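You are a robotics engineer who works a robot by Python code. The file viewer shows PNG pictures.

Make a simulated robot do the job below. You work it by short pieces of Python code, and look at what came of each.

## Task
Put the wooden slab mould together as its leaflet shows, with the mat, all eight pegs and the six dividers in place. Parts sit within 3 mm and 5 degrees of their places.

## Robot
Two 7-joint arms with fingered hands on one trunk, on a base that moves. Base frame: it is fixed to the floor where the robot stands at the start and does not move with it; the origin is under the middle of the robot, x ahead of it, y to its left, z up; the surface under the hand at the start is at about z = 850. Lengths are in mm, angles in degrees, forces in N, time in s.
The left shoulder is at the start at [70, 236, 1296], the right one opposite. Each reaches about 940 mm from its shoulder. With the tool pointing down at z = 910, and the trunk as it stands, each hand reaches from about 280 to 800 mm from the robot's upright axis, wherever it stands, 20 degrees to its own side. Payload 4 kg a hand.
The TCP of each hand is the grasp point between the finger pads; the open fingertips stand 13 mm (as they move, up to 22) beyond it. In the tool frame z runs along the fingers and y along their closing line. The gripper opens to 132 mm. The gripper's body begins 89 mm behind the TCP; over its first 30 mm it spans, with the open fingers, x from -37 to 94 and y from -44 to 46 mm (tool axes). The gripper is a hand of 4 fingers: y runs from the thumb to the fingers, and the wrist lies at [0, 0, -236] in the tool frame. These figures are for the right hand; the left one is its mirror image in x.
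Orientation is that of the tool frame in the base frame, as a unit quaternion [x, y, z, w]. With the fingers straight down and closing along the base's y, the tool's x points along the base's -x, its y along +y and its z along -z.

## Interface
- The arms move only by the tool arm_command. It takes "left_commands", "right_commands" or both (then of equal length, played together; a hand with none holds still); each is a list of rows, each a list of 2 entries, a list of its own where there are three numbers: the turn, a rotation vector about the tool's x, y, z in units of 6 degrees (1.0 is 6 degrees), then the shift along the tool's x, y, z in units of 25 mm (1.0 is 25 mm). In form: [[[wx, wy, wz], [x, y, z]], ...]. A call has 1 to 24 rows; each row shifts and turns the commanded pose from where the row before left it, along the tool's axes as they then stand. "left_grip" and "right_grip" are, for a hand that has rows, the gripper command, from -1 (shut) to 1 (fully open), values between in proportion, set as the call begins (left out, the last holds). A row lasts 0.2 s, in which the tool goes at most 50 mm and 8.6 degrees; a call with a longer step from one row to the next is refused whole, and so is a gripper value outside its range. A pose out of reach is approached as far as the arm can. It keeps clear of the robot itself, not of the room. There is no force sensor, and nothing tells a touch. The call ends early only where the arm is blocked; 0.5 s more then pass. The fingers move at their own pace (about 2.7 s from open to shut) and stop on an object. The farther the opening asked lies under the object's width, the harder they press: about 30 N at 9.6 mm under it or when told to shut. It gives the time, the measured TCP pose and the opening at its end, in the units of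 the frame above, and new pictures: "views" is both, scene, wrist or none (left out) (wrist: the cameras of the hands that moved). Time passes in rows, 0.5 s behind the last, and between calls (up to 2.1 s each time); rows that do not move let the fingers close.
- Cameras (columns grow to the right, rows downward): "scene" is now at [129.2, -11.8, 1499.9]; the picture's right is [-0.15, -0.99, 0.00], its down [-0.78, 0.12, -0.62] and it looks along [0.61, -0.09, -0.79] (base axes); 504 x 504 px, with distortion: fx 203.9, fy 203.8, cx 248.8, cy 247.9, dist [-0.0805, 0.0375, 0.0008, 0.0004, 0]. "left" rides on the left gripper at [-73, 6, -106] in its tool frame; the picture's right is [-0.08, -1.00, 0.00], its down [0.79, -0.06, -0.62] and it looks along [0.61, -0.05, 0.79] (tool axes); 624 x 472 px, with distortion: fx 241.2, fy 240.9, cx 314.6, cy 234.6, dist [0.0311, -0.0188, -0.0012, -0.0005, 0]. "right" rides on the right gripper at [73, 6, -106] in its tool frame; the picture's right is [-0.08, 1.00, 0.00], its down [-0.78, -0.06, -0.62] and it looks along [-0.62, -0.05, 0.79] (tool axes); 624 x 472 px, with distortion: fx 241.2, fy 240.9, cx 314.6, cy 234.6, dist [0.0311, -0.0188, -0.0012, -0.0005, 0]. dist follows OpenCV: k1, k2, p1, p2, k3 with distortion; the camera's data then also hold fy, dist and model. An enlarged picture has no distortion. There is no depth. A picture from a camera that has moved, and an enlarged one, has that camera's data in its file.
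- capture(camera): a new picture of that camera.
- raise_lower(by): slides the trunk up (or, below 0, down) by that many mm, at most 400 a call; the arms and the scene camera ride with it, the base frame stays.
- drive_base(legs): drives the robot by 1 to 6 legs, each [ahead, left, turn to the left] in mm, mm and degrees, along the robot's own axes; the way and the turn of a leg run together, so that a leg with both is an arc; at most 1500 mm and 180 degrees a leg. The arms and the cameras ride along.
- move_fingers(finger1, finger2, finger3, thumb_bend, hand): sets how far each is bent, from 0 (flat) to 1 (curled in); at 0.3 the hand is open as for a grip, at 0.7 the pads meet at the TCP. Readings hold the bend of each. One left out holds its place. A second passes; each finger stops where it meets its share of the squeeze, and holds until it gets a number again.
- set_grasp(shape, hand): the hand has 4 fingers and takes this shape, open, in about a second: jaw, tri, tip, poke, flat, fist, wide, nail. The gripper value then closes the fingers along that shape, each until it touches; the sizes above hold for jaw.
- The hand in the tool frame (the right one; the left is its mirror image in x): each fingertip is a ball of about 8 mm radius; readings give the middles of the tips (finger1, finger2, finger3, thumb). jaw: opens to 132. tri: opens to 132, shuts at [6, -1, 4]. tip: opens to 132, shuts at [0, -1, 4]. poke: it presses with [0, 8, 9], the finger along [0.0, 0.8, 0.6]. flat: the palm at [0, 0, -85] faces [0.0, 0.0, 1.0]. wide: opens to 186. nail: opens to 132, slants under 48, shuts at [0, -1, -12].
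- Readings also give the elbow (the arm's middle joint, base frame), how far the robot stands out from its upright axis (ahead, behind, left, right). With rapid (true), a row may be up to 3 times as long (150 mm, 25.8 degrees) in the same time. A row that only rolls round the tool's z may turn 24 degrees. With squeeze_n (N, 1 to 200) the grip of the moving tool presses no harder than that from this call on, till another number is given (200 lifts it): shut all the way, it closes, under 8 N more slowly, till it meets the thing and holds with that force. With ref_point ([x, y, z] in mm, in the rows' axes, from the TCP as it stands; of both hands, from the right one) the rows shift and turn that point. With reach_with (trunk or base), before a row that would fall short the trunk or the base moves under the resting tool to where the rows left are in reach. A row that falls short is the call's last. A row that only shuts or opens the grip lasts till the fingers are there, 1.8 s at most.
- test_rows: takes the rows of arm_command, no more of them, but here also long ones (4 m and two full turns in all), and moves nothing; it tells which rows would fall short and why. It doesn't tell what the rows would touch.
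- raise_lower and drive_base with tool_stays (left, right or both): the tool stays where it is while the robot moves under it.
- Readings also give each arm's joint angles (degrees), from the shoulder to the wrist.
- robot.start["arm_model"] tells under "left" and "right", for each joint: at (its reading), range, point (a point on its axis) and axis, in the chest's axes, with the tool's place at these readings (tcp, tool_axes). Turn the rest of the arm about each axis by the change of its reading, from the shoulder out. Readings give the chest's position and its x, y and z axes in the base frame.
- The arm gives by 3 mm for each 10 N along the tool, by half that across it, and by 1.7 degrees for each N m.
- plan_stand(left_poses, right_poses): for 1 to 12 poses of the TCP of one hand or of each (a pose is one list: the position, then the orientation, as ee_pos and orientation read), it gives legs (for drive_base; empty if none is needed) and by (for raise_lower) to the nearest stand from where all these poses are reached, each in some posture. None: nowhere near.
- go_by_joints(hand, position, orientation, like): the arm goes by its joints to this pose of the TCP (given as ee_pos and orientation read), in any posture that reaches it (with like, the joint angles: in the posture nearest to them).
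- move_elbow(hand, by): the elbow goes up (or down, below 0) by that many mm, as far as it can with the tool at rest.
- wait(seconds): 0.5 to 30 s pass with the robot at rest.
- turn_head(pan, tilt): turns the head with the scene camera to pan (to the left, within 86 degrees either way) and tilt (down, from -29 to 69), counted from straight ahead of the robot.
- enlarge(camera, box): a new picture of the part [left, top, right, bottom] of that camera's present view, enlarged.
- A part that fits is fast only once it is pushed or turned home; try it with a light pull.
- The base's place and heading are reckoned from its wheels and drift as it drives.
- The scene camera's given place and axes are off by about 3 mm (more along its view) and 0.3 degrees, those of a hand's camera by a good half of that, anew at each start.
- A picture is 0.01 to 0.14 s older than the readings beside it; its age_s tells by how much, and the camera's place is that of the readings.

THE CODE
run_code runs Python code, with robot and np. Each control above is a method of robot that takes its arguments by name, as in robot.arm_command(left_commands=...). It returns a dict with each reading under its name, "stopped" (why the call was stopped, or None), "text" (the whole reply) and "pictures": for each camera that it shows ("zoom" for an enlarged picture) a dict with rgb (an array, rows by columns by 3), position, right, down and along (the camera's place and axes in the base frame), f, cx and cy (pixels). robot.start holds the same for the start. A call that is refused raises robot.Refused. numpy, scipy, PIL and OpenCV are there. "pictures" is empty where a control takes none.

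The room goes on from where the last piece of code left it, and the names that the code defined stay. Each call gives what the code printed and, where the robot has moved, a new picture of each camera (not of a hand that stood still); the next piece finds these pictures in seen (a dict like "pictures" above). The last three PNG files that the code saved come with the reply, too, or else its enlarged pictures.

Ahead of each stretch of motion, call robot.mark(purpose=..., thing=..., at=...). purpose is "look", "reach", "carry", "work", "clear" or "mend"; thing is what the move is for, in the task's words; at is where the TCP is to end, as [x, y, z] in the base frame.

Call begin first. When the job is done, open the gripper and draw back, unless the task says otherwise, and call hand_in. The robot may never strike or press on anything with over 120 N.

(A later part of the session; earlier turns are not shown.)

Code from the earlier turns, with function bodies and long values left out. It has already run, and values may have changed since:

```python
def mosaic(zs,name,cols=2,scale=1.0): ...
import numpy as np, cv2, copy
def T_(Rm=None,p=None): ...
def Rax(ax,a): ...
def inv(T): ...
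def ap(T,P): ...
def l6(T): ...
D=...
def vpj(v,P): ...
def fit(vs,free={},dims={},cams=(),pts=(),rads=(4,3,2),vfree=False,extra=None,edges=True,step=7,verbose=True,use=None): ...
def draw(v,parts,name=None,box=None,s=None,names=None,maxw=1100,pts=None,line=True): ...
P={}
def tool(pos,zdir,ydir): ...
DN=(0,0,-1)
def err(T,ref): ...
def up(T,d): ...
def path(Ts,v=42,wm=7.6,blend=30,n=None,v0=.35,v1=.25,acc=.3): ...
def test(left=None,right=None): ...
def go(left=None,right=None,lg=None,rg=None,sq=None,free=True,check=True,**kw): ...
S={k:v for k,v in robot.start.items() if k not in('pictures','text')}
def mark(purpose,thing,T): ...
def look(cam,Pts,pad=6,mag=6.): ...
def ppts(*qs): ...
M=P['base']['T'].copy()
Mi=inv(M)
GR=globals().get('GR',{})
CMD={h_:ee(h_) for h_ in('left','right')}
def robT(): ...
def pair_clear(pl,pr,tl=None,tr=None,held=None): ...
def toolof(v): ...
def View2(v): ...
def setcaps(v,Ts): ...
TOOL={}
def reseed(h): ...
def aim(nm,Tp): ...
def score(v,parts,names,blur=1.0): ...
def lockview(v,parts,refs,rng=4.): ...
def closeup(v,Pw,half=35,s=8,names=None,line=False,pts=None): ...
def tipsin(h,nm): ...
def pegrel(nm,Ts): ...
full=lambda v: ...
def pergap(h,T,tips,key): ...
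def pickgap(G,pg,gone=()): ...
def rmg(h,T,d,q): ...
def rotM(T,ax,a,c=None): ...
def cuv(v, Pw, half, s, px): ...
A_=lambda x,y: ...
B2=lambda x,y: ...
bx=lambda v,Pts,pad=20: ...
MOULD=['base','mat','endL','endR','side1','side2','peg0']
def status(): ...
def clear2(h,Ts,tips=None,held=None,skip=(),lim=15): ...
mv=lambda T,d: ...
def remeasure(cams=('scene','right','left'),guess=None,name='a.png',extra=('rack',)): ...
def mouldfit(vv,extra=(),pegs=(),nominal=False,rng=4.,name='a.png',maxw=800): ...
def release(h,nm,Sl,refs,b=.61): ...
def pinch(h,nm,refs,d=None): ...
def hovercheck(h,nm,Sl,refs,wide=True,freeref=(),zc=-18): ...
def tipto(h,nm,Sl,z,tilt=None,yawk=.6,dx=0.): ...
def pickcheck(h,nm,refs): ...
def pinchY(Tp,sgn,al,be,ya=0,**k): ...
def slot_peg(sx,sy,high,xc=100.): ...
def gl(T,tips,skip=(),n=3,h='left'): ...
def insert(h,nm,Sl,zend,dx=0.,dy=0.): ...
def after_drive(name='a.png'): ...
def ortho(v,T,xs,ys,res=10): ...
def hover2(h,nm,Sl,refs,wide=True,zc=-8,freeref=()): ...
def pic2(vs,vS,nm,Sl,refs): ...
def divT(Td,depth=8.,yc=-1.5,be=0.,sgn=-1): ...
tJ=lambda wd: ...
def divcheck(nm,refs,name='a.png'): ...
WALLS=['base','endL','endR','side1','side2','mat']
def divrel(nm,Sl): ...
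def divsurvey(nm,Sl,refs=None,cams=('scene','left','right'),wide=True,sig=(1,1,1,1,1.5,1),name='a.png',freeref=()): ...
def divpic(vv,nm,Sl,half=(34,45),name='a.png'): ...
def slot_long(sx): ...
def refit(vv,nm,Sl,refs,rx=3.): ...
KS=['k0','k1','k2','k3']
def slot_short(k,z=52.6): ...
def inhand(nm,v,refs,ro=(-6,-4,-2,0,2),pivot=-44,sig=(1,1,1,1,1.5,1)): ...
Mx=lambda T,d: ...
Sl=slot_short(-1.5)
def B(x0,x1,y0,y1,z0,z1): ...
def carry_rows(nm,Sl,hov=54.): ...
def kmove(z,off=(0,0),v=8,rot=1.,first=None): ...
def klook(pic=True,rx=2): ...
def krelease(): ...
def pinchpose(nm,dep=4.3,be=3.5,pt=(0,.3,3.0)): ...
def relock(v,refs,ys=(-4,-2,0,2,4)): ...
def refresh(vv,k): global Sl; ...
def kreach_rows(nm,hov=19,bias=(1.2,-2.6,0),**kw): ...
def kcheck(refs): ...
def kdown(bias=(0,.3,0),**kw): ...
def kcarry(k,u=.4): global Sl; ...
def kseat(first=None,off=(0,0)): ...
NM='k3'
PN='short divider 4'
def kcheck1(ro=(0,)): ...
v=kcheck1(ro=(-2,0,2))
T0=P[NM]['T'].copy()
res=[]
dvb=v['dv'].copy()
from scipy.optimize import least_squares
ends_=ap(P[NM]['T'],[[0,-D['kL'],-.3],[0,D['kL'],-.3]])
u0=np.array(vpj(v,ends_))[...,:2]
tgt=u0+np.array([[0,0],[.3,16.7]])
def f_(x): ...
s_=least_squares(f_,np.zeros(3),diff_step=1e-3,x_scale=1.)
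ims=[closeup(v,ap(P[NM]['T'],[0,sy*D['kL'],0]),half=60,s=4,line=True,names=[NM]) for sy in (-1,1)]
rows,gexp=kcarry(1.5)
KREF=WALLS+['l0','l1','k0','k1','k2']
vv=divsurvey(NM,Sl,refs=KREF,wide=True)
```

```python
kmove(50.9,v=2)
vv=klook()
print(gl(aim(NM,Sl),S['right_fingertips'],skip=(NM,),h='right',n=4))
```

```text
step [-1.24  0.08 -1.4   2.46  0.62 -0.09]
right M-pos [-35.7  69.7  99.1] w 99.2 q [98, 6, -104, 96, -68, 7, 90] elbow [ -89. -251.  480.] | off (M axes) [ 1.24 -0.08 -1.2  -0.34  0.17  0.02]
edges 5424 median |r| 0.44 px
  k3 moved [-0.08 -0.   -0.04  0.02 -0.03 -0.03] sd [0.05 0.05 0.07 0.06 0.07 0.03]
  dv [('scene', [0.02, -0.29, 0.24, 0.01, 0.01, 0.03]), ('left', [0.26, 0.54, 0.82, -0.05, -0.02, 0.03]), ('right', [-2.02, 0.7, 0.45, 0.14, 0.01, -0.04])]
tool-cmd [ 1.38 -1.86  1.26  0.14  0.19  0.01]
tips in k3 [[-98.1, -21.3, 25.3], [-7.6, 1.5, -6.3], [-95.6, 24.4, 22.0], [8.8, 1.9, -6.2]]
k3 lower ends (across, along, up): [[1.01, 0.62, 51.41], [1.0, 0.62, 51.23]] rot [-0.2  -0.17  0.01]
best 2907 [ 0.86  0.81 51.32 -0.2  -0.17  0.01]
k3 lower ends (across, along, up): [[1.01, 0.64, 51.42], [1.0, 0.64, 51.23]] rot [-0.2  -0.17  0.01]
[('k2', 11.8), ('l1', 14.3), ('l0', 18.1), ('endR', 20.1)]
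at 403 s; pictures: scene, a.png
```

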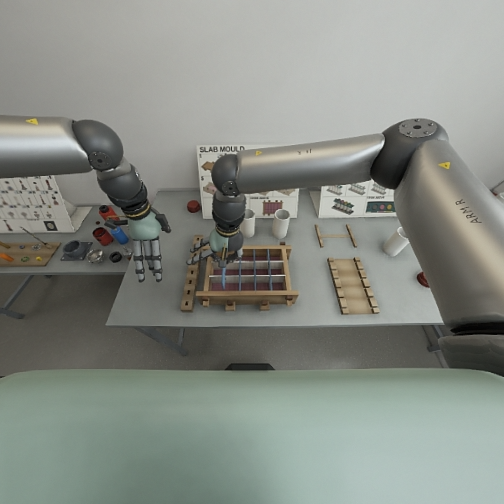

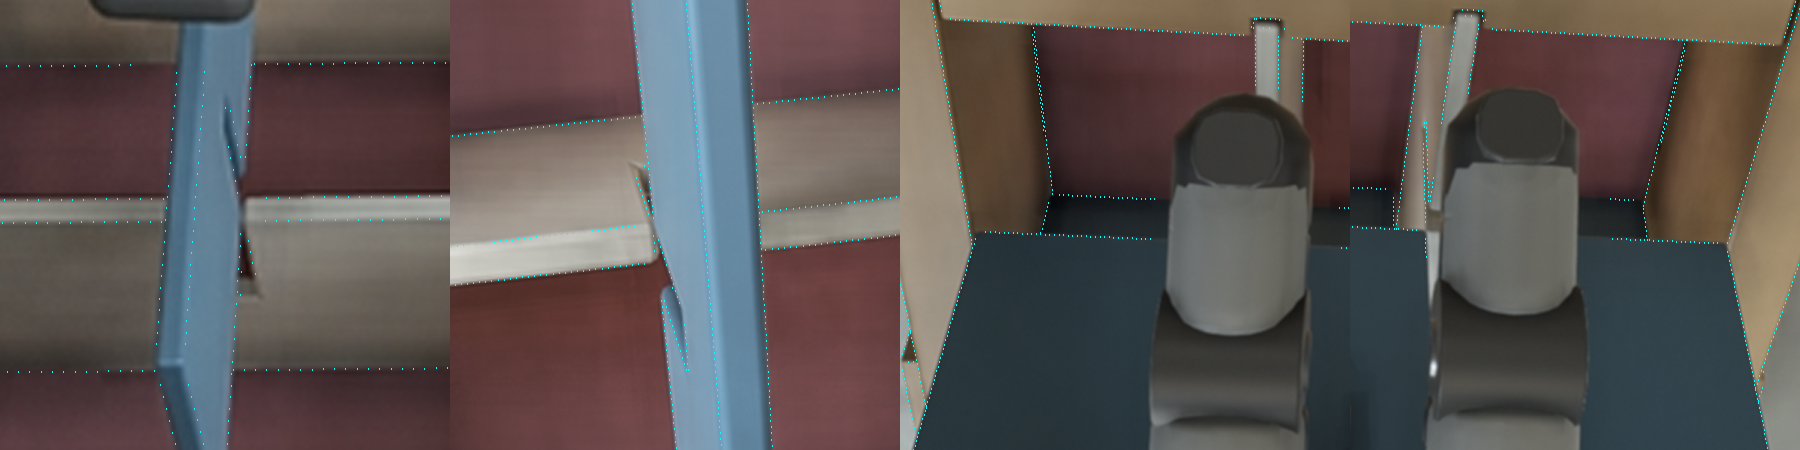

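```python
kmove(27.8,v=7,first=2.)
vv=klook()
refresh(vv,1.5)
```

```text
step [ -0.79   0.86 -23.53   0.17  -0.2   -0.01]
right M-pos [-36.9  70.2  76.3] w 99.2 q [97, 5, -106, 95, -66, 5, 90] elbow [ -87. -246.  465.] | off (M axes) [-0.42 -0.38  0.73 -0.06  0.2   0.13]
edges 5375 median |r| 0.41 px
  k3 moved [-0.04 -0.18  0.04  0.01 -0.04  0.01] sd [0.04 0.05 0.06 0.06 0.06 0.03]
  dv [('scene', [-0.06, -0.35, 0.07, 0.01, 0.01, 0.04]), ('left', [0.26, 0.33, 0.78, -0.08, -0.01, 0.02]), ('right', [-2.19, 1.89, -0.39, 0.08, 0.07, 0.03])]
tool-cmd [ 1.68 -1.52  1.02  0.15  0.2  -0.02]
tips in k3 [[-98.1, -21.1, 25.3], [-7.6, 1.6, -6.4], [-95.6, 24.6, 22.0], [8.8, 2.1, -6.2]]
k3 lower ends (across, along, up): [[0.13, -0.46, 28.45], [0.03, -0.46, 28.26]] rot [-0.19 -0.08  0.1 ]
best 2717 [ 0.01 -0.33 28.36 -0.18 -0.09  0.11]
k3 lower ends (across, along, up): [[0.14, -0.49, 28.45], [0.03, -0.49, 28.28]] rot [-0.18 -0.09  0.11]
l0 [-26.98  -0.51  53.12   0.02  -0.23   0.  ]
l1 [26.91 -0.23 52.75 -0.1  -0.22 -0.06]
k0 [ -0.14 -74.23  52.72  -0.26  -0.3  -89.38]
k1 [ -0.41 -25.32  52.85   0.02  -0.05 -89.73]
k2 [ -0.49  23.98  52.81   0.87   0.76 -89.5 ]
k3 lower ends (across, along, up): [[0.17, -0.42, 28.45], [0.1, -0.42, 28.28]] rot [-0.18 -0.07  0.08]
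at 405 s; pictures: scene, right, a.png
```

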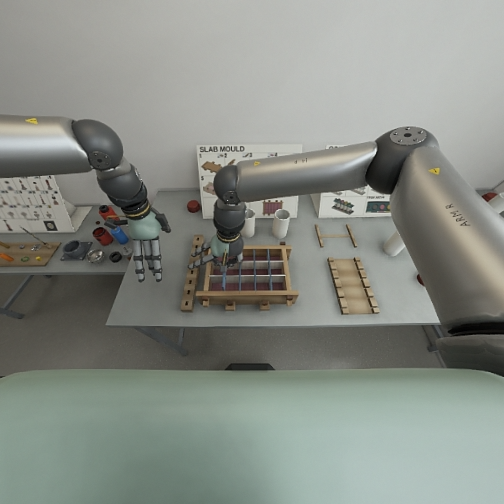

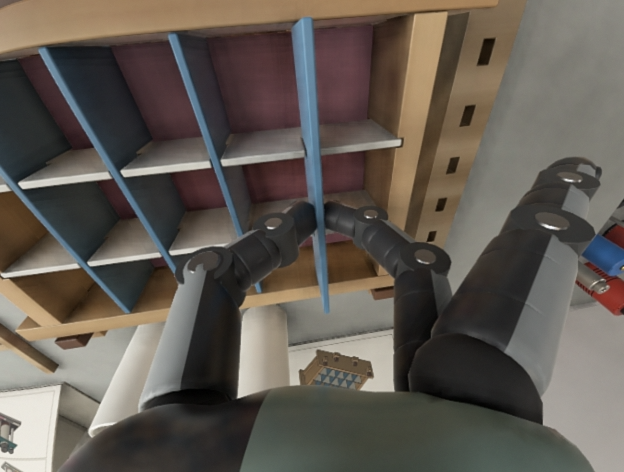

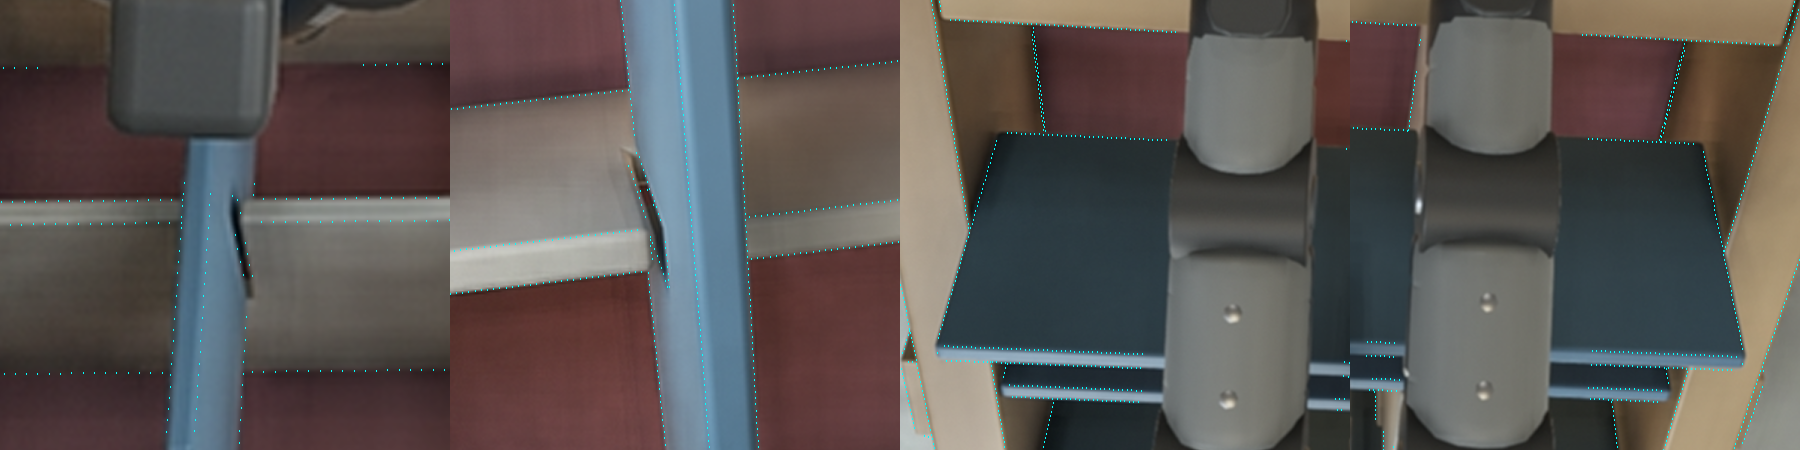

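```python
vv=kseat(off=(0,-.1))
```

```text
step [ 0.23  0.1  -6.86  0.04 -0.11 -0.05]
right M-pos [-35.9  71.2  70.4] w 99.2 q [96, 5, -106, 94, -66, 5, 89] elbow [ -87. -246.  457.] | off (M axes) [ 0.8   0.91  0.96 -0.05  0.23 -0.06]
edges 5370 median |r| 0.39 px
  k3 moved [-0.03  0.06  0.04 -0.03 -0.02  0.  ] sd [0.04 0.05 0.07 0.06 0.06 0.03]
  dv [('scene', [-0.07, -0.33, 0.05, 0.01, 0.01, 0.04]), ('left', [0.08, 0.36, 0.69, -0.07, 0.01, 0.03]), ('right', [-2.8, 1.99, -0.11, 0.11, 0.07, 0.02])]
tool-cmd [ 0.75 -2.23  0.54  0.16  0.1   0.08]
tips in k3 [[-98.1, -21.1, 25.3], [-7.6, 1.6, -6.4], [-95.5, 24.6, 22.0], [8.8, 2.1, -6.3]]
k3 lower ends (across, along, up): [[-0.14, -0.29, 22.11], [-0.2, -0.3, 21.9]] rot [-0.23 -0.09  0.06]
best 2670 [-0.24 -0.04 22.01 -0.25 -0.08  0.06]
k3 lower ends (across, along, up): [[-0.14, -0.25, 22.13], [-0.2, -0.25, 21.89]] rot [-0.25 -0.08  0.06]
slip [-0.    0.13  0.04 -0.04 -0.01  0.  ]
[('k2', 11.7), ('l1', 14.1), ('l0', 18.2), ('endR', 20.0)]
step [  0.06  -0.24 -21.71   0.09  -0.25  -0.06]
right M-pos [-37.2  70.6  48.1] w 99.1 q [94, 4, -108, 93, -64, 2, 89] elbow [ -87. -241.  447.] | off (M axes) [-1.37 -0.31 -0.59 -0.15 -0.31 -0.32]
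edges 5123 median |r| 0.50 px
  k3 moved [-0.1  -0.01  0.13 -0.13 -0.46  0.11] sd [0.04 0.04 0.07 0.06 0.07 0.03]
  dv [('scene', [-0.01, -0.37, -0.18, 0.01, 0.0, 0.04]), ('left', [0.27, 0.14, 0.77, -0.1, -0.01, 0.01]), ('right', [-0.51, 2.24, 1.38, 0.16, -0.01, -0.04])]
tool-cmd [ 2.59 -1.36  0.84  0.09  0.33 -0.05]
tips in k3 [[-97.8, -21.1, 25.9], [-7.5, 1.6, -6.5], [-95.2, 24.6, 22.7], [8.9, 2.0, -6.5]]
k3 lower ends (across, along, up): [[-0.25, 0.44, 0.14], [0.08, 0.44, 0.1]] rot [-0.05 -0.73 -0.35]
best 2526 [-0.7   0.49  0.12 -0.05 -0.73 -0.35]
k3 lower ends (across, along, up): [[-0.25, 0.45, 0.15], [0.08, 0.45, 0.11]] rot [-0.05 -0.73 -0.35]
at 407 s; pictures: scene, right, a.png
```

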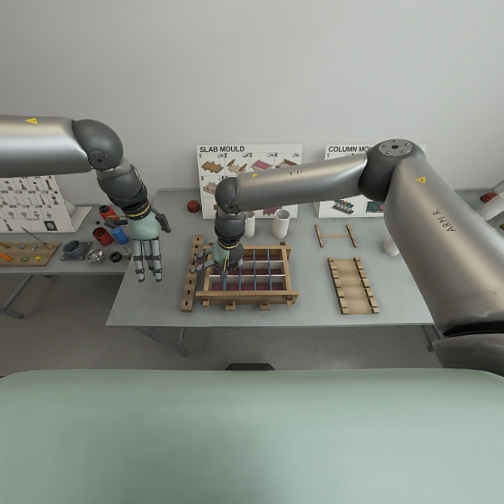

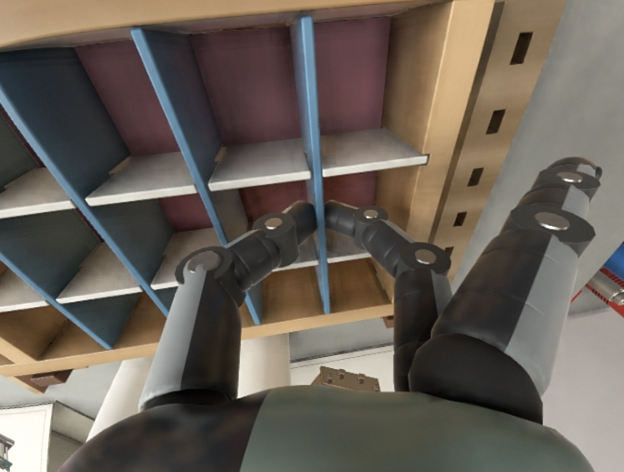

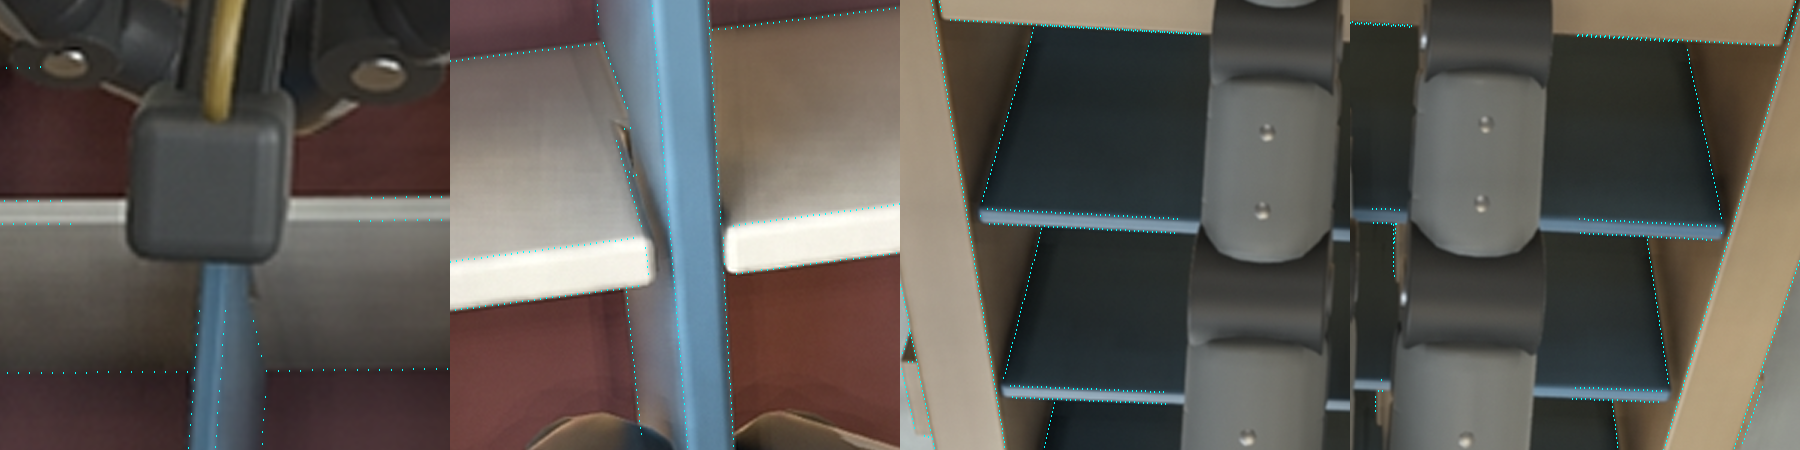

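```python
krelease(); reseed('right')
Cc=CMD['right'].copy(); U1=up(Cc,62)
PK=M@tool([-36,-245,165],DN,(-1,0,0))
print((Mi@CMD['left']).round(2)); print((Mi@PK).round(2))
r1=path([Cc,U1],v=30,v1=.6); r2=path([U1,up(U1,30),PK],v=42,wm=7.6,blend=30,v0=.5)
clear2('right',list(r1),lim=30); print(test(right=list(r1)+list(r2)))
pair_clear([CMD['left']]*(len(r1)+len(r2)),list(r1)+list(r2))
```

```text
[0.0, 0.65, 0.03, 0.68] [[22.6, 105.4, -14.4], [0.4, 16.8, 5.6], [-23.1, 102.3, -11.5], [-0.3, -12.9, 3.9]]
[[ -0.  -1.  -0. -36.]
 [ -1.  -0.   0. 245.]
 [ -0.   0.  -1. 165.]
 [  0.   0.   0.   1.]]
[[  -0.   -1.   -0.  -36.]
 [  -1.   -0.   -0. -245.]
 [  -0.   -0.   -1.  165.]
 [   0.    0.    0.    1.]]
right 4 rows: k3 3.1 | k3 4.4 | k3 17.6 | -
True
hand-hand [98, 91, 81, 77, 73, 80, 99, 124, 147, 170, 197, 227, 258, 284, 305, 327, 347, 360, 366]
at 408 s; pictures: scene, right
```

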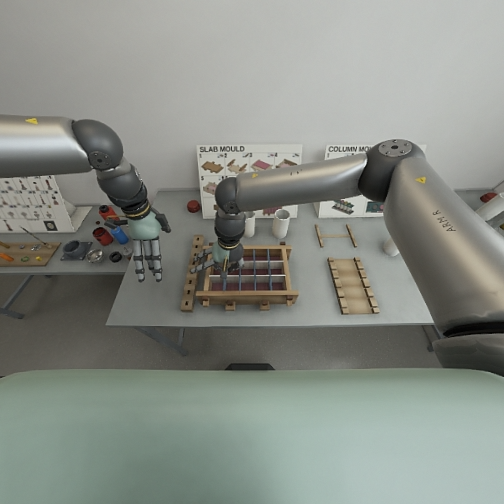

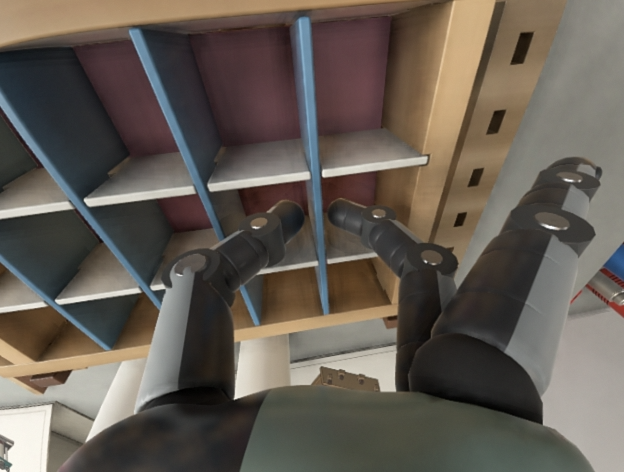

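```python
mark('clear',PN,PK)
go(right=r1)
r2=path([CMD['right'],up(CMD['right'],30),PK],v=42,wm=7.6,blend=30,v0=.5)
go(right=r2,rg=1)
print(S['right_bend'],S['right_gripper_width'])
PEGS=['peg%d'%i for i in range(8)]; DIVS=['l0','l1']+KS
def fullviews():
    vv=[]
    for c,mg in (('scene',6),('left',5),('right',5)):
        v=look(c,ppts('base','side1','side2','endL','endR',*PEGS),pad=10,mag=mg); View2(v); setcaps(v,{}); lockview(v,P,WALLS+DIVS); setcaps(v,{}); vv.append(v)
    return vv
vv=fullviews()
mosaic([draw(v,P,maxw=630,names=MOULD) for v in vv],'a.png',cols=3)
```

```text
right M-pos [-35.   69.6 109. ] w 107.0 q [99, 6, -104, 96, -69, 7, 91] elbow [ -92. -252.  480.] | off (M axes) [-0.38  0.35 -1.94  0.03 -0.32  0.04]
right M-pos [ -36.5 -245.9  163. ] w 131.9 q [120, 45, -122, 118, -72, 14, -21] elbow [-202. -475.  553.] | off (M axes) [-0.54 -0.86 -2.05  0.22  0.25 -0.08]
[0.29, 0.29, 0.3, 0.3] 131.9
at 413 s; pictures: scene, right, a.png
```

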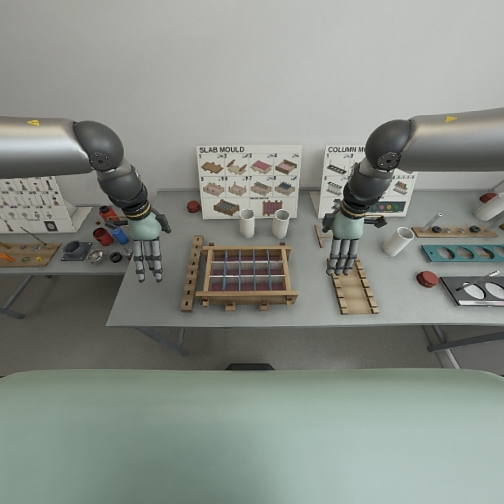

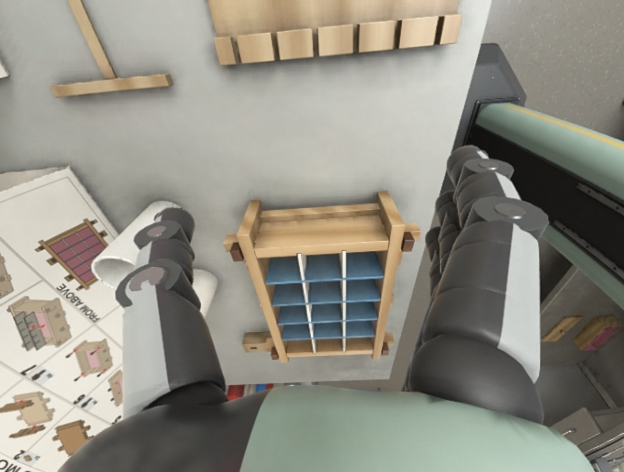

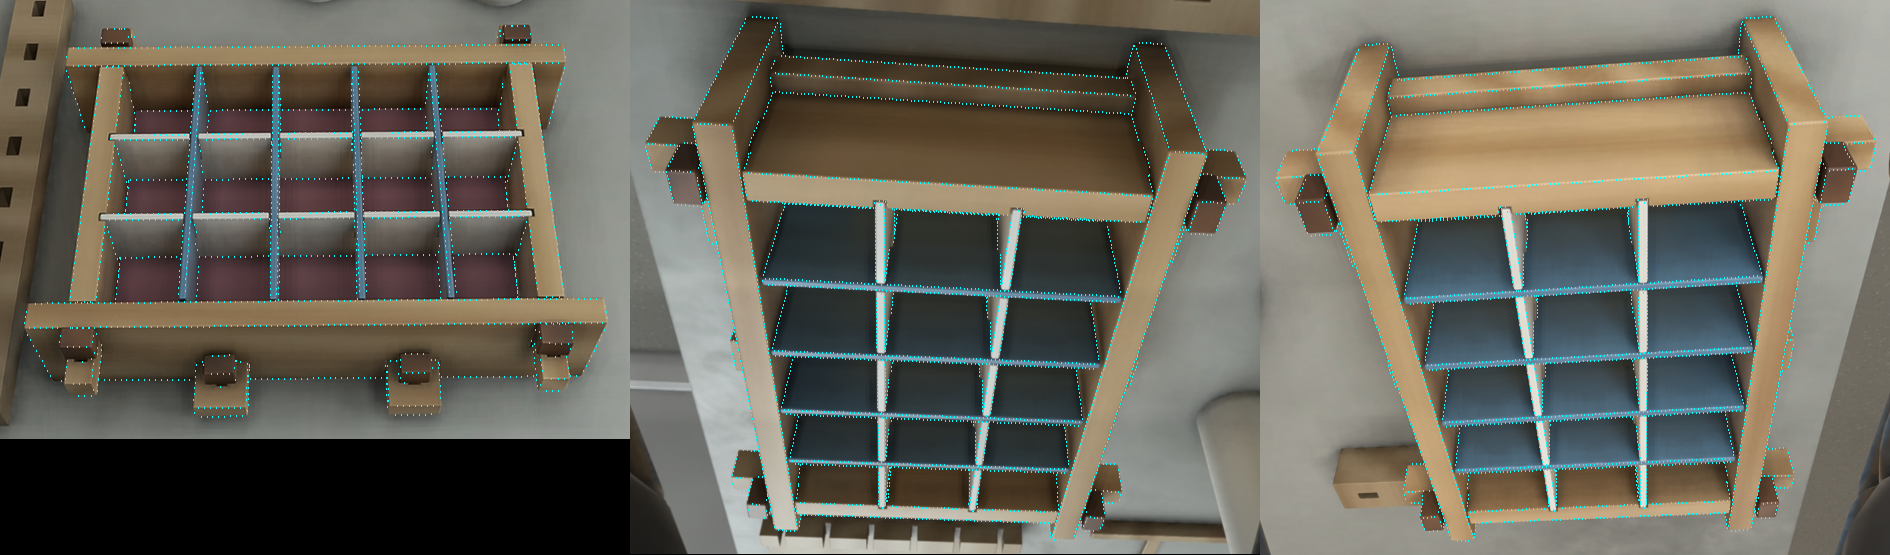

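```python
vis=['peg0','peg2','peg1','peg3','peg4','peg5']
fr=[(P['base'],[1,1,.01,.01,.01,.5])]+[(P[k],[1.5,.7,.1,.2,.3,.5]) for k in('endL','endR')]+[(P[k],[1.5,1,.1,.05,.7,.6]) for k in('side1','side2')]+[(P[k],[1,.7,.4,1,1,2]) for k in vis]+[(P[k],[.7,.7,.4,.3,.7,.4]) for k in DIVS]
for _ in range(2): fit([(v,P) for v in vv],fr,rads=(4,3,2),vfree=True,use=MOULD,verbose=False,step=5)
status()
for k in PEGS+DIVS: print(' ',k,l6(inv(P['base']['T'])@P[k]['T']).round(2))
print([(v['cam'],v['dv'].round(2).tolist()) for v in vv])
r=robot.enlarge(camera='scene',box=[190,140,310,225])
from PIL import Image
Image.fromarray(r['pictures']['zoom']['rgb']).save('b.png')
ims=[closeup(vv[1],P[k]['T'][:3,3],half=110,s=2,line=False,names=[k]) for k in ('peg4','peg5')]+[closeup(vv[2],P[k]['T'][:3,3],half=110,s=2,line=False,names=[k]) for k in ('peg3','peg1')]
ims+=[closeup(vv[0],P[k]['T'][:3,3],half=44,s=5,line=False,names=[k]) for k in ('peg4','peg2','peg0','peg3')]
mosaic(ims,'a.png',cols=4)
```

```text
base [-36.77   0.17  -0.01  -0.02  -0.02   0.06]
  endL [ 0.32 -0.42  0.13  0.21  0.06 -0.02]
  endR [ 0.08 -0.02  0.37  0.47  0.09 -0.03]
  mat [ 0.1  -0.16  0.01  0.01  0.   -0.15]
  side2 [ 1.1  -0.09 -0.12 -0.01 -0.11 -0.06]
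  side1 [-0.62 -0.14 -0.24  0.18 -0.09  0.04]
  peg0 [-101.15  -55.18    0.47    1.31   -1.43   -0.14]
  peg1 [ 101.69 -128.41   39.21    0.21   -1.38   -0.06]
  peg2 [-101.36   54.66   -0.22    0.96    2.18    0.97]
  peg3 [-100.68 -128.35   39.56   -0.79    0.29   -1.13]
  peg4 [-100.53  127.79   39.38    2.09   -0.35   -0.36]
  peg5 [101.52 127.35  39.27   1.68  -1.17   1.54]
  peg6 [99.7  54.25  0.01  0.01  0.    0.01]
  peg7 [ 99.92 -55.48  -0.01   0.01   0.     0.01]
  l0 [-26.97  -0.41  52.87   0.02  -0.37  -0.03]
  l1 [27.1  -0.58 52.72  0.04  0.14 -0.03]
  k0 [ -0.27 -73.65  52.73  -1.49  -1.41 -89.6 ]
  k1 [ -0.37 -24.83  52.82  -1.52  -1.51 -89.57]
  k2 [ -0.24  23.77  52.88   1.52   1.59 -89.35]
  k3 [  0.5   72.72  52.96   1.11   1.14 -90.04]
[('scene', [-0.07, -0.11, -0.34, 0.02, -0.0, 0.01]), ('left', [1.26, 1.04, -0.21, 0.04, -0.0, -0.07]), ('right', [-0.67, -1.84, -1.01, -0.03, 0.06, 0.0])]
at 413 s; pictures: b.png, a.png
```

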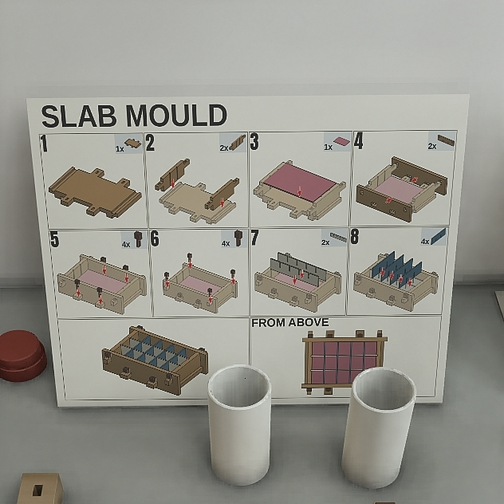

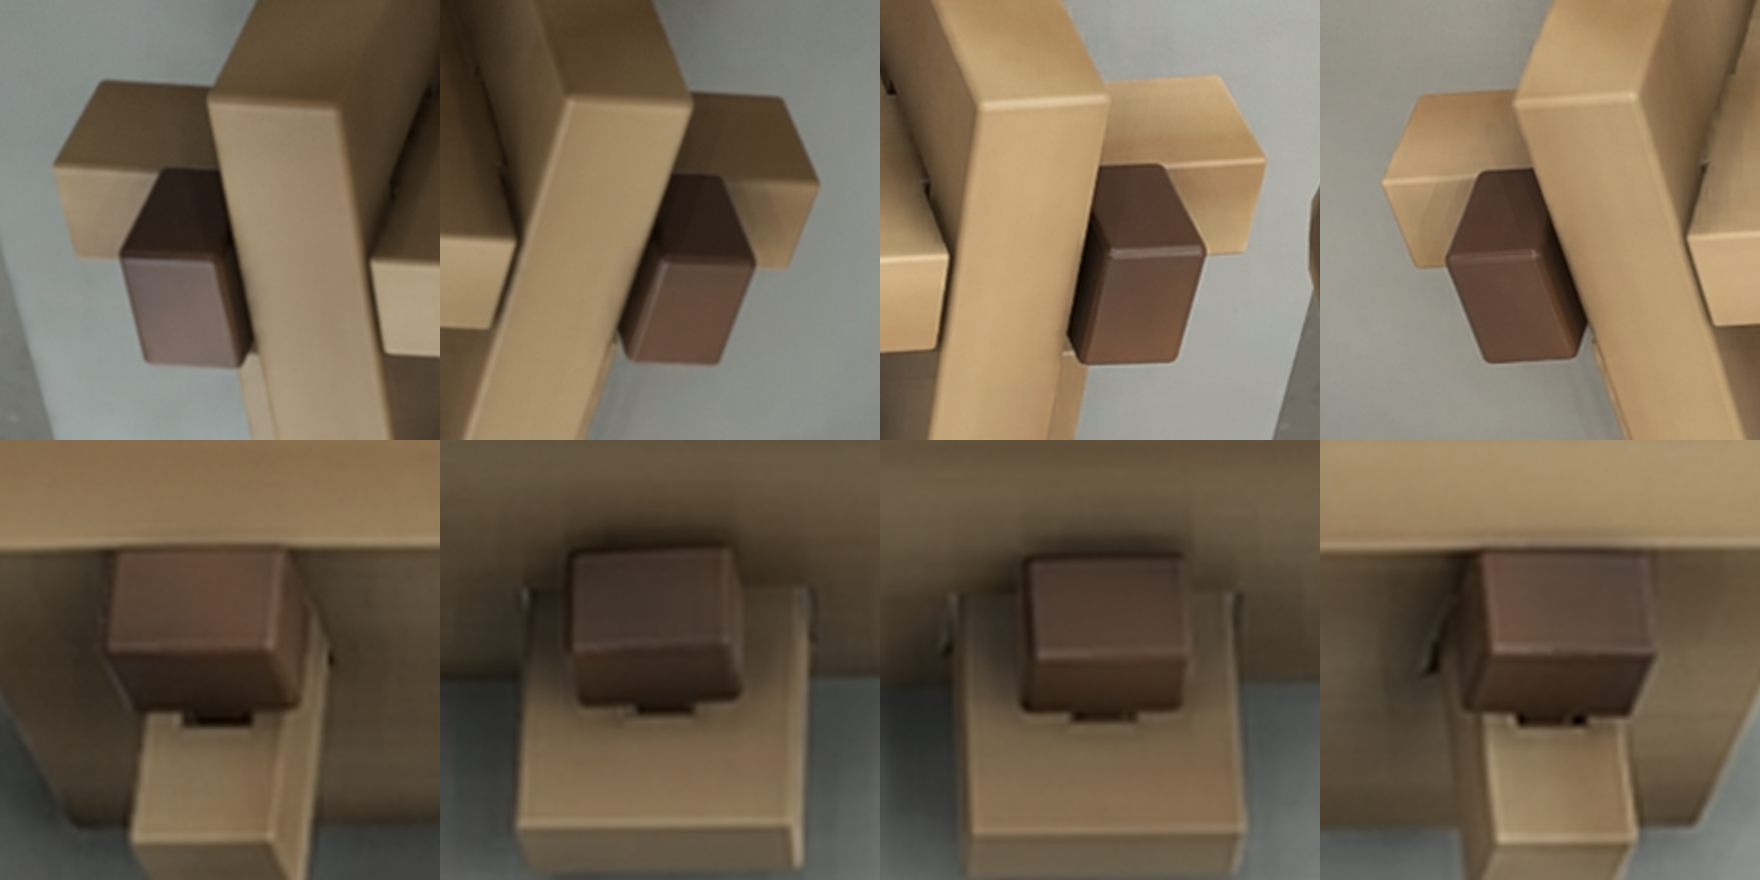

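```python
r1_=robot.enlarge(camera='right',box=[30,205,120,295])['pictures']['zoom']
r2_=robot.enlarge(camera='scene',box=[255,190,295,230])['pictures']['zoom']
r3_=robot.capture(camera='left')['pictures']['left']
print(r1_['rgb'].shape,r2_['rgb'].shape)
import cv2
mosaic([cv2.resize(r1_['rgb'],(900,int(900*r1_['rgb'].shape[0]/r1_['rgb'].shape[1])),interpolation=cv2.INTER_CUBIC),cv2.resize(r2_['rgb'],(700,700),interpolation=cv2.INTER_CUBIC)],'a.png',cols=2)
Image.fromarray(r3_['rgb']).save('b.png')
```

```text
(471, 624, 3) (504, 504, 3)
at 413 s; pictures: a.png, b.png
```

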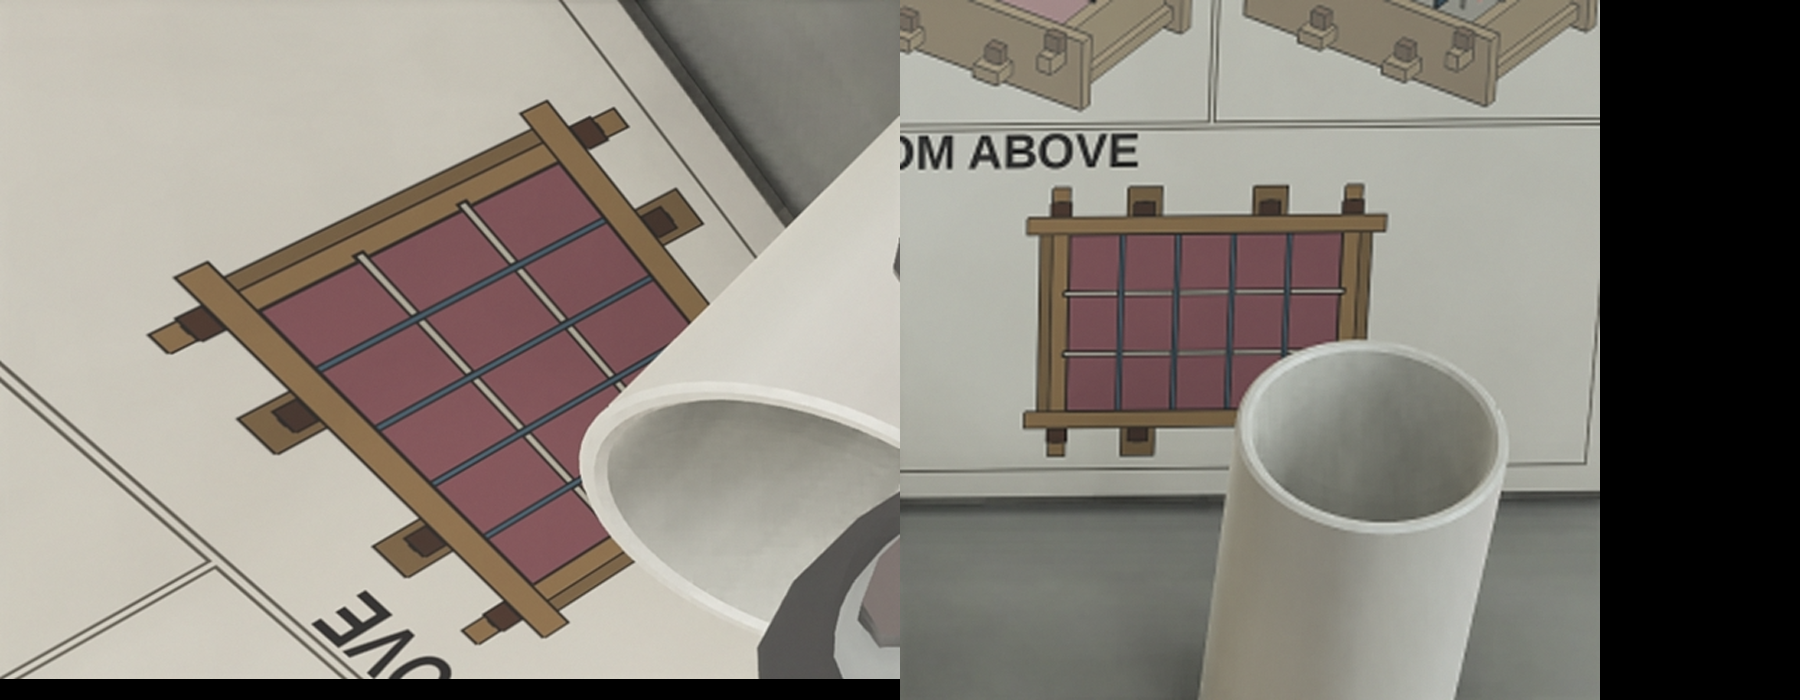

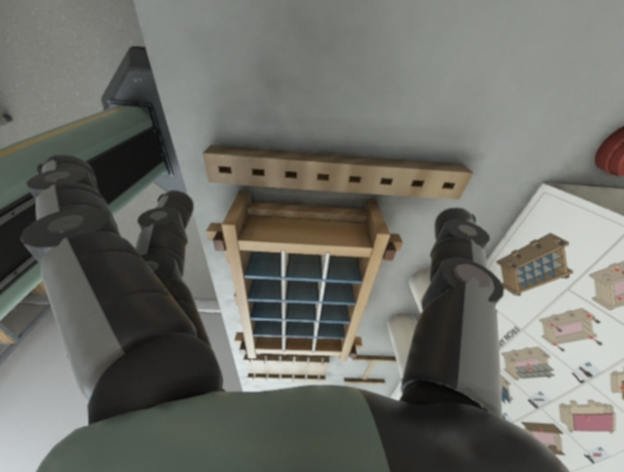

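```python
def zoomstack(box,n=4):
    a=[robot.enlarge(camera='right',box=box)['pictures']['zoom']['rgb'].astype(np.float32) for _ in range(n)]
    return np.mean(a,0)
im=zoomstack([30,205,120,295]); sc=624/900
src=np.array([[174,278],[207,262],[545,637],[569,622],[520,113],[547,100],[148,335],[167,353],[612,108],[628,127],[237,419],[276,454],[676,189],[703,222],[372,546],[407,577]],float)*sc
dst=np.array([[-92.8,-157.1],[-78.7,-157.1],[-92.8,157.1],[-78.7,157.1],[78.7,-157.1],[92.8,-157.1],[-119.7,-135],[-119.7,-120.8],[119.7,-135],[119.7,-120.8],[-119.6,-69.7],[-119.6,-40.1],[119.6,-69.7],[119.6,-40.1],[-119.6,40.1],[-119.6,69.7]])
Hm,_=cv2.findHomography(dst,src,0); print(np.abs(cv2.perspectiveTransform(dst[None],Hm)[0]-src).max(0))
s=5; A_=np.array([[1/s,0,-135],[0,1/s,-170],[0,0,1]])
rect=cv2.warpPerspective(im,Hm@A_,(270*s,340*s),flags=cv2.INTER_CUBIC|cv2.WARP_INVERSE_MAP)
Image.fromarray(np.clip(rect,0,255).astype(np.uint8).transpose(1,0,2)).save('a.png')
gr=rect.mean(2); xs=np.arange(270*s)/s-135
def prof(y0,y1): return gr[int((y0+170)*s):int((y1+170)*s)].mean(0)
import scipy.signal as sg
def mins(p,sgn):
    i,_=sg.find_peaks(-p,prominence=2); return [(round(abs(xs[j]),1),round(float(p[j]))) for j in i if 74<sgn*xs[j]<125]
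for sgn,ys in ((-1,(-128,-55,55)),(1,(-128,-55))):
    for y in ys:
        print(sgn,y,'mid',mins(prof(y-2,y+2),sgn),'| head side',mins((prof(y-7,y-5)+prof(y+5,y+7))/2,sgn),'| beside',mins((prof(y-13,y-11.5)+prof(y+11.5,y+13))/2,sgn))
```

```text
[1.51 1.13]
-1 -128 mid [(np.float64(119.2), 48), (np.float64(109.4), 105), (np.float64(106.4), 44), (np.float64(93.8), 44), (np.float64(82.8), 106), (np.float64(78.6), 43)] | head side [(np.float64(119.0), 51), (np.float64(116.6), 95), (np.float64(106.0), 45), (np.float64(94.0), 43), (np.float64(81.4), 106), (np.float64(78.6), 43), (np.float64(75.2), 95)] | beside [(np.float64(96.2), 190), (np.float64(93.4), 47), (np.float64(87.6), 106), (np.float64(78.6), 42)]
-1 -55 mid [(np.float64(119.2), 48), (np.float64(113.4), 94), (np.float64(106.6), 44), (np.float64(94.2), 43), (np.float64(81.8), 106), (np.float64(78.6), 41)] | head side [(np.float64(119.2), 48), (np.float64(117.0), 93), (np.float64(106.2), 44), (np.float64(94.2), 43), (np.float64(81.6), 106), (np.float64(78.6), 41)] | beside [(np.float64(119.2), 48), (np.float64(107.4), 95), (np.float64(93.8), 46), (np.float64(91.2), 106), (np.float64(78.6), 41)]
-1 55 mid [(np.float64(119.6), 52), (np.float64(112.4), 98), (np.float64(106.8), 46), (np.float64(94.4), 45), (np.float64(82.2), 111), (np.float64(78.8), 42)] | head side [(np.float64(119.6), 51), (np.float64(109.4), 98), (np.float64(106.4), 47), (np.float64(94.4), 45), (np.float64(86.4), 111), (np.float64(78.8), 42)] | beside [(np.float64(119.6), 51), (np.float64(107.8), 99), (np.float64(94.0), 49), (np.float64(86.0), 111), (np.float64(78.8), 43)]
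1 -128 mid [(np.float64(75.0), 104), (np.float64(78.8), 47), (np.float64(90.8), 102), (np.float64(94.2), 40), (np.float64(106.6), 40), (np.float64(116.4), 96), (np.float64(119.2), 46)] | head side [(np.float64(76.2), 94), (np.float64(78.8), 47), (np.float64(90.4), 102), (np.float64(94.2), 40), (np.float64(106.2), 43), (np.float64(116.0), 87), (np.float64(119.2), 46)] | beside [(np.float64(78.8), 44), (np.float64(90.8), 103), (np.float64(93.6), 46)]
1 -55 mid [(np.float64(75.0), 94), (np.float64(78.4), 39), (np.float64(90.2), 100), (np.float64(94.0), 39), (np.float64(106.4), 40), (np.float64(115.2), 86), (np.float64(119.0), 46)] | head side [(np.float64(78.4), 39), (np.float64(89.2), 100), (np.float64(94.2), 39), (np.float64(106.0), 43), (np.float64(116.4), 86), (np.float64(119.0), 45)] | beside [(np.float64(75.0), 94), (np.float64(78.4), 39), (np.float64(90.6), 101), (np.float64(93.8), 44), (np.float64(116.0), 87), (np.float64(119.0), 45)]
at 413 s; pictures: a.png
```

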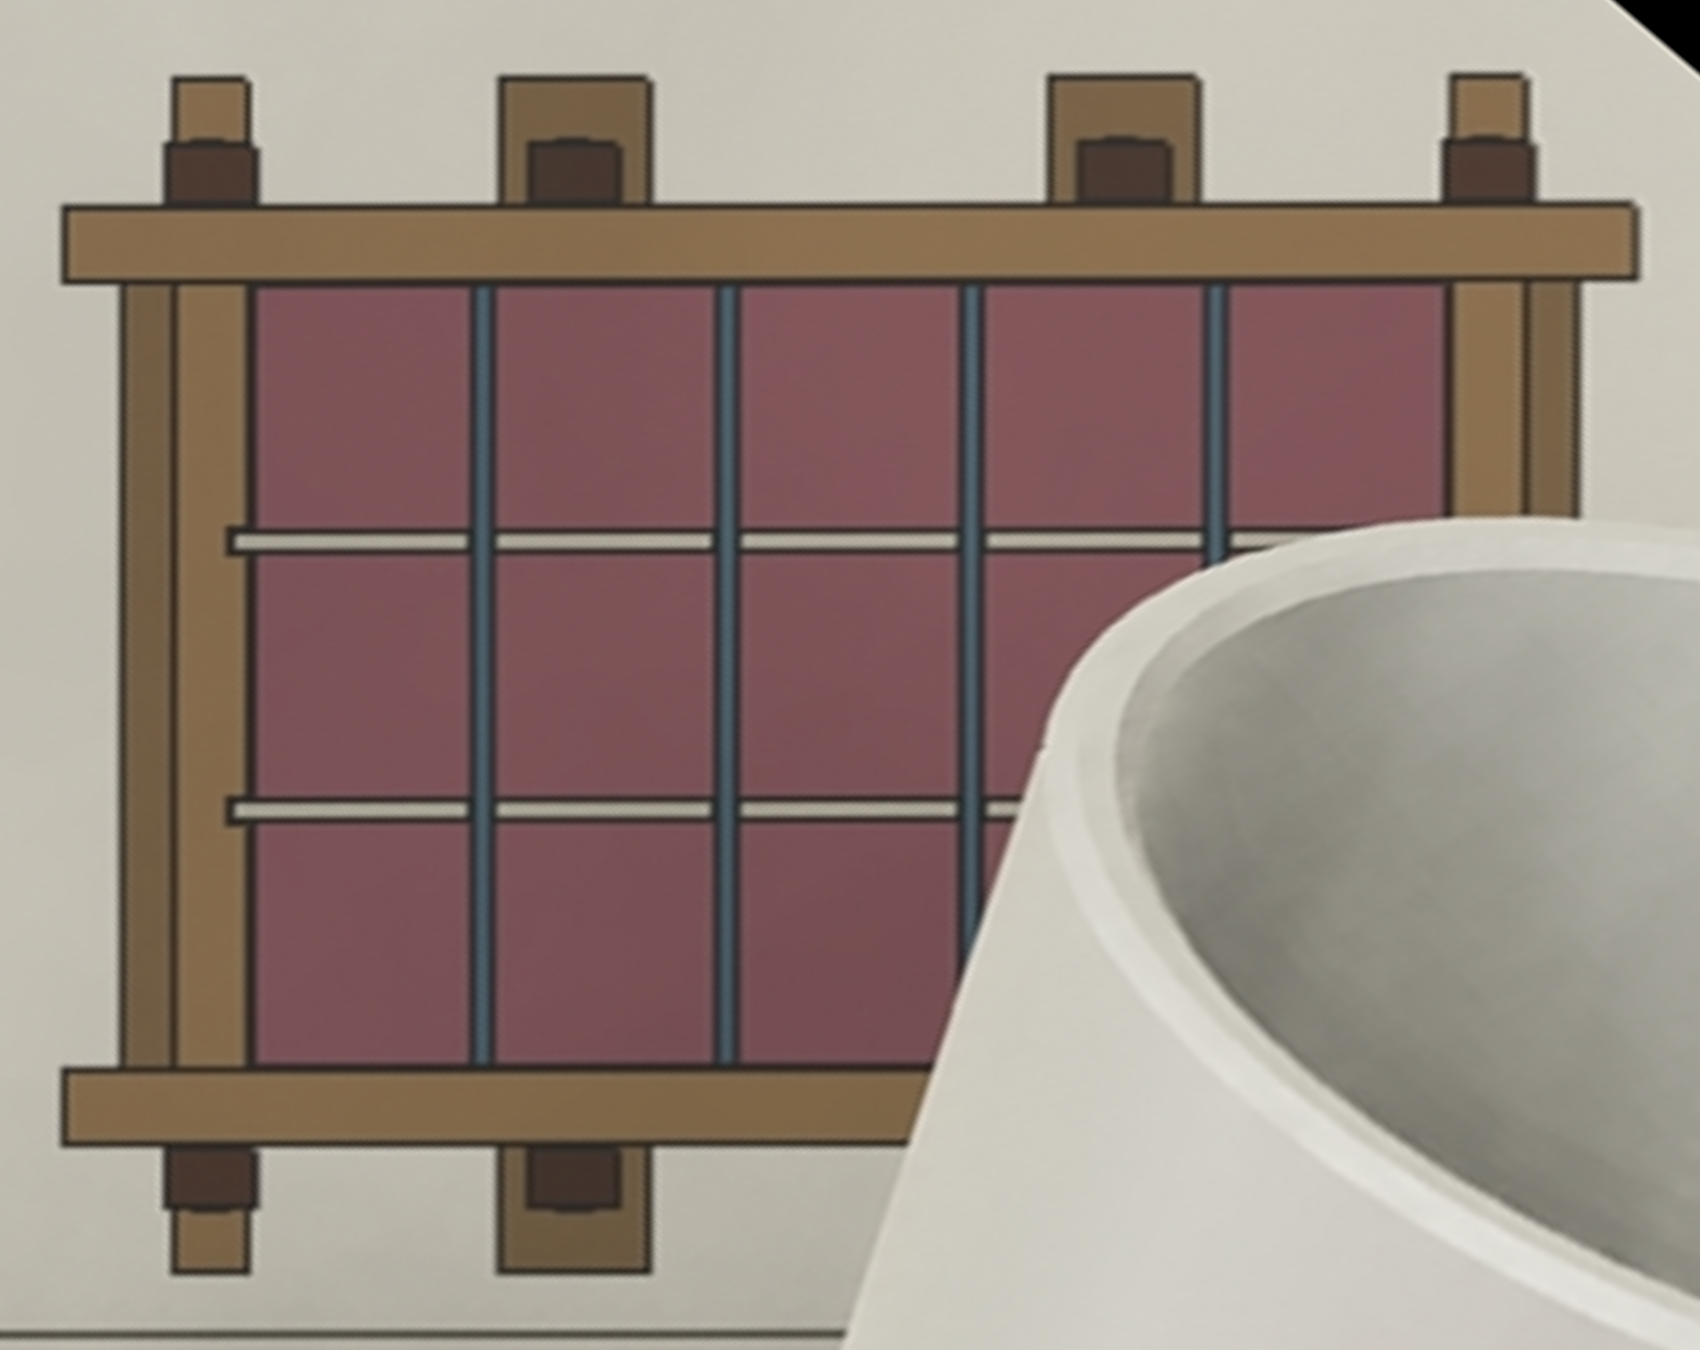

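```python
a=robot.enlarge(camera='scene',box=[185,225,315,325])['pictures']['zoom']['rgb']
b=robot.enlarge(camera='scene',box=[0,130,504,345])['pictures']['zoom']['rgb']
mosaic([cv2.resize(a,(800,800),interpolation=cv2.INTER_CUBIC),cv2.resize(b,(800,800),interpolation=cv2.INTER_CUBIC)],'a.png',cols=2)
Image.fromarray(robot.start['pictures']['scene']['rgb']).save('b.png')
print(S['left_gripper_width'],S['right_gripper_width'],gl(CMD['left'],S['left_fingertips'],h='left',n=2),gl(CMD['right'],S['right_fingertips'],h='right',n=2))
```

```text
132.1 131.9 [('side1', 130.5), ('side2', 131.2)] [('side1', 116.5), ('peg3', 127.0)]
at 413 s; pictures: a.png, b.png
```

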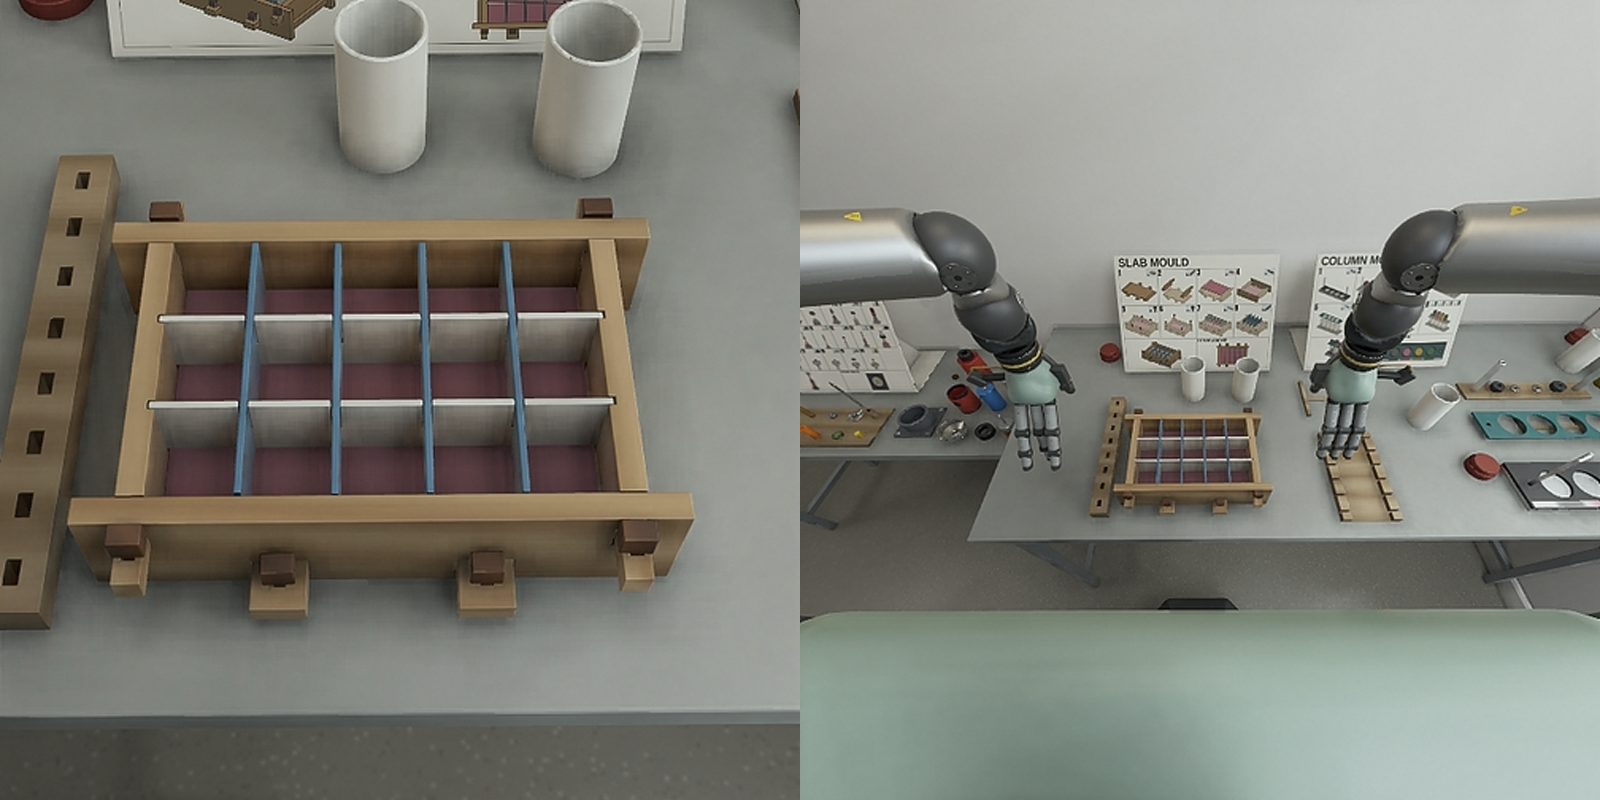

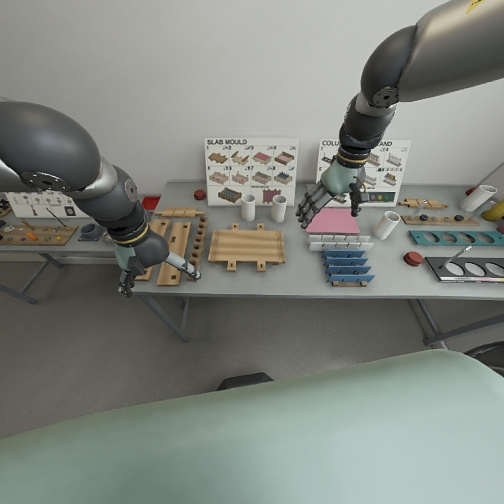

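Request:
hand_in()

```text
Handed in.
```

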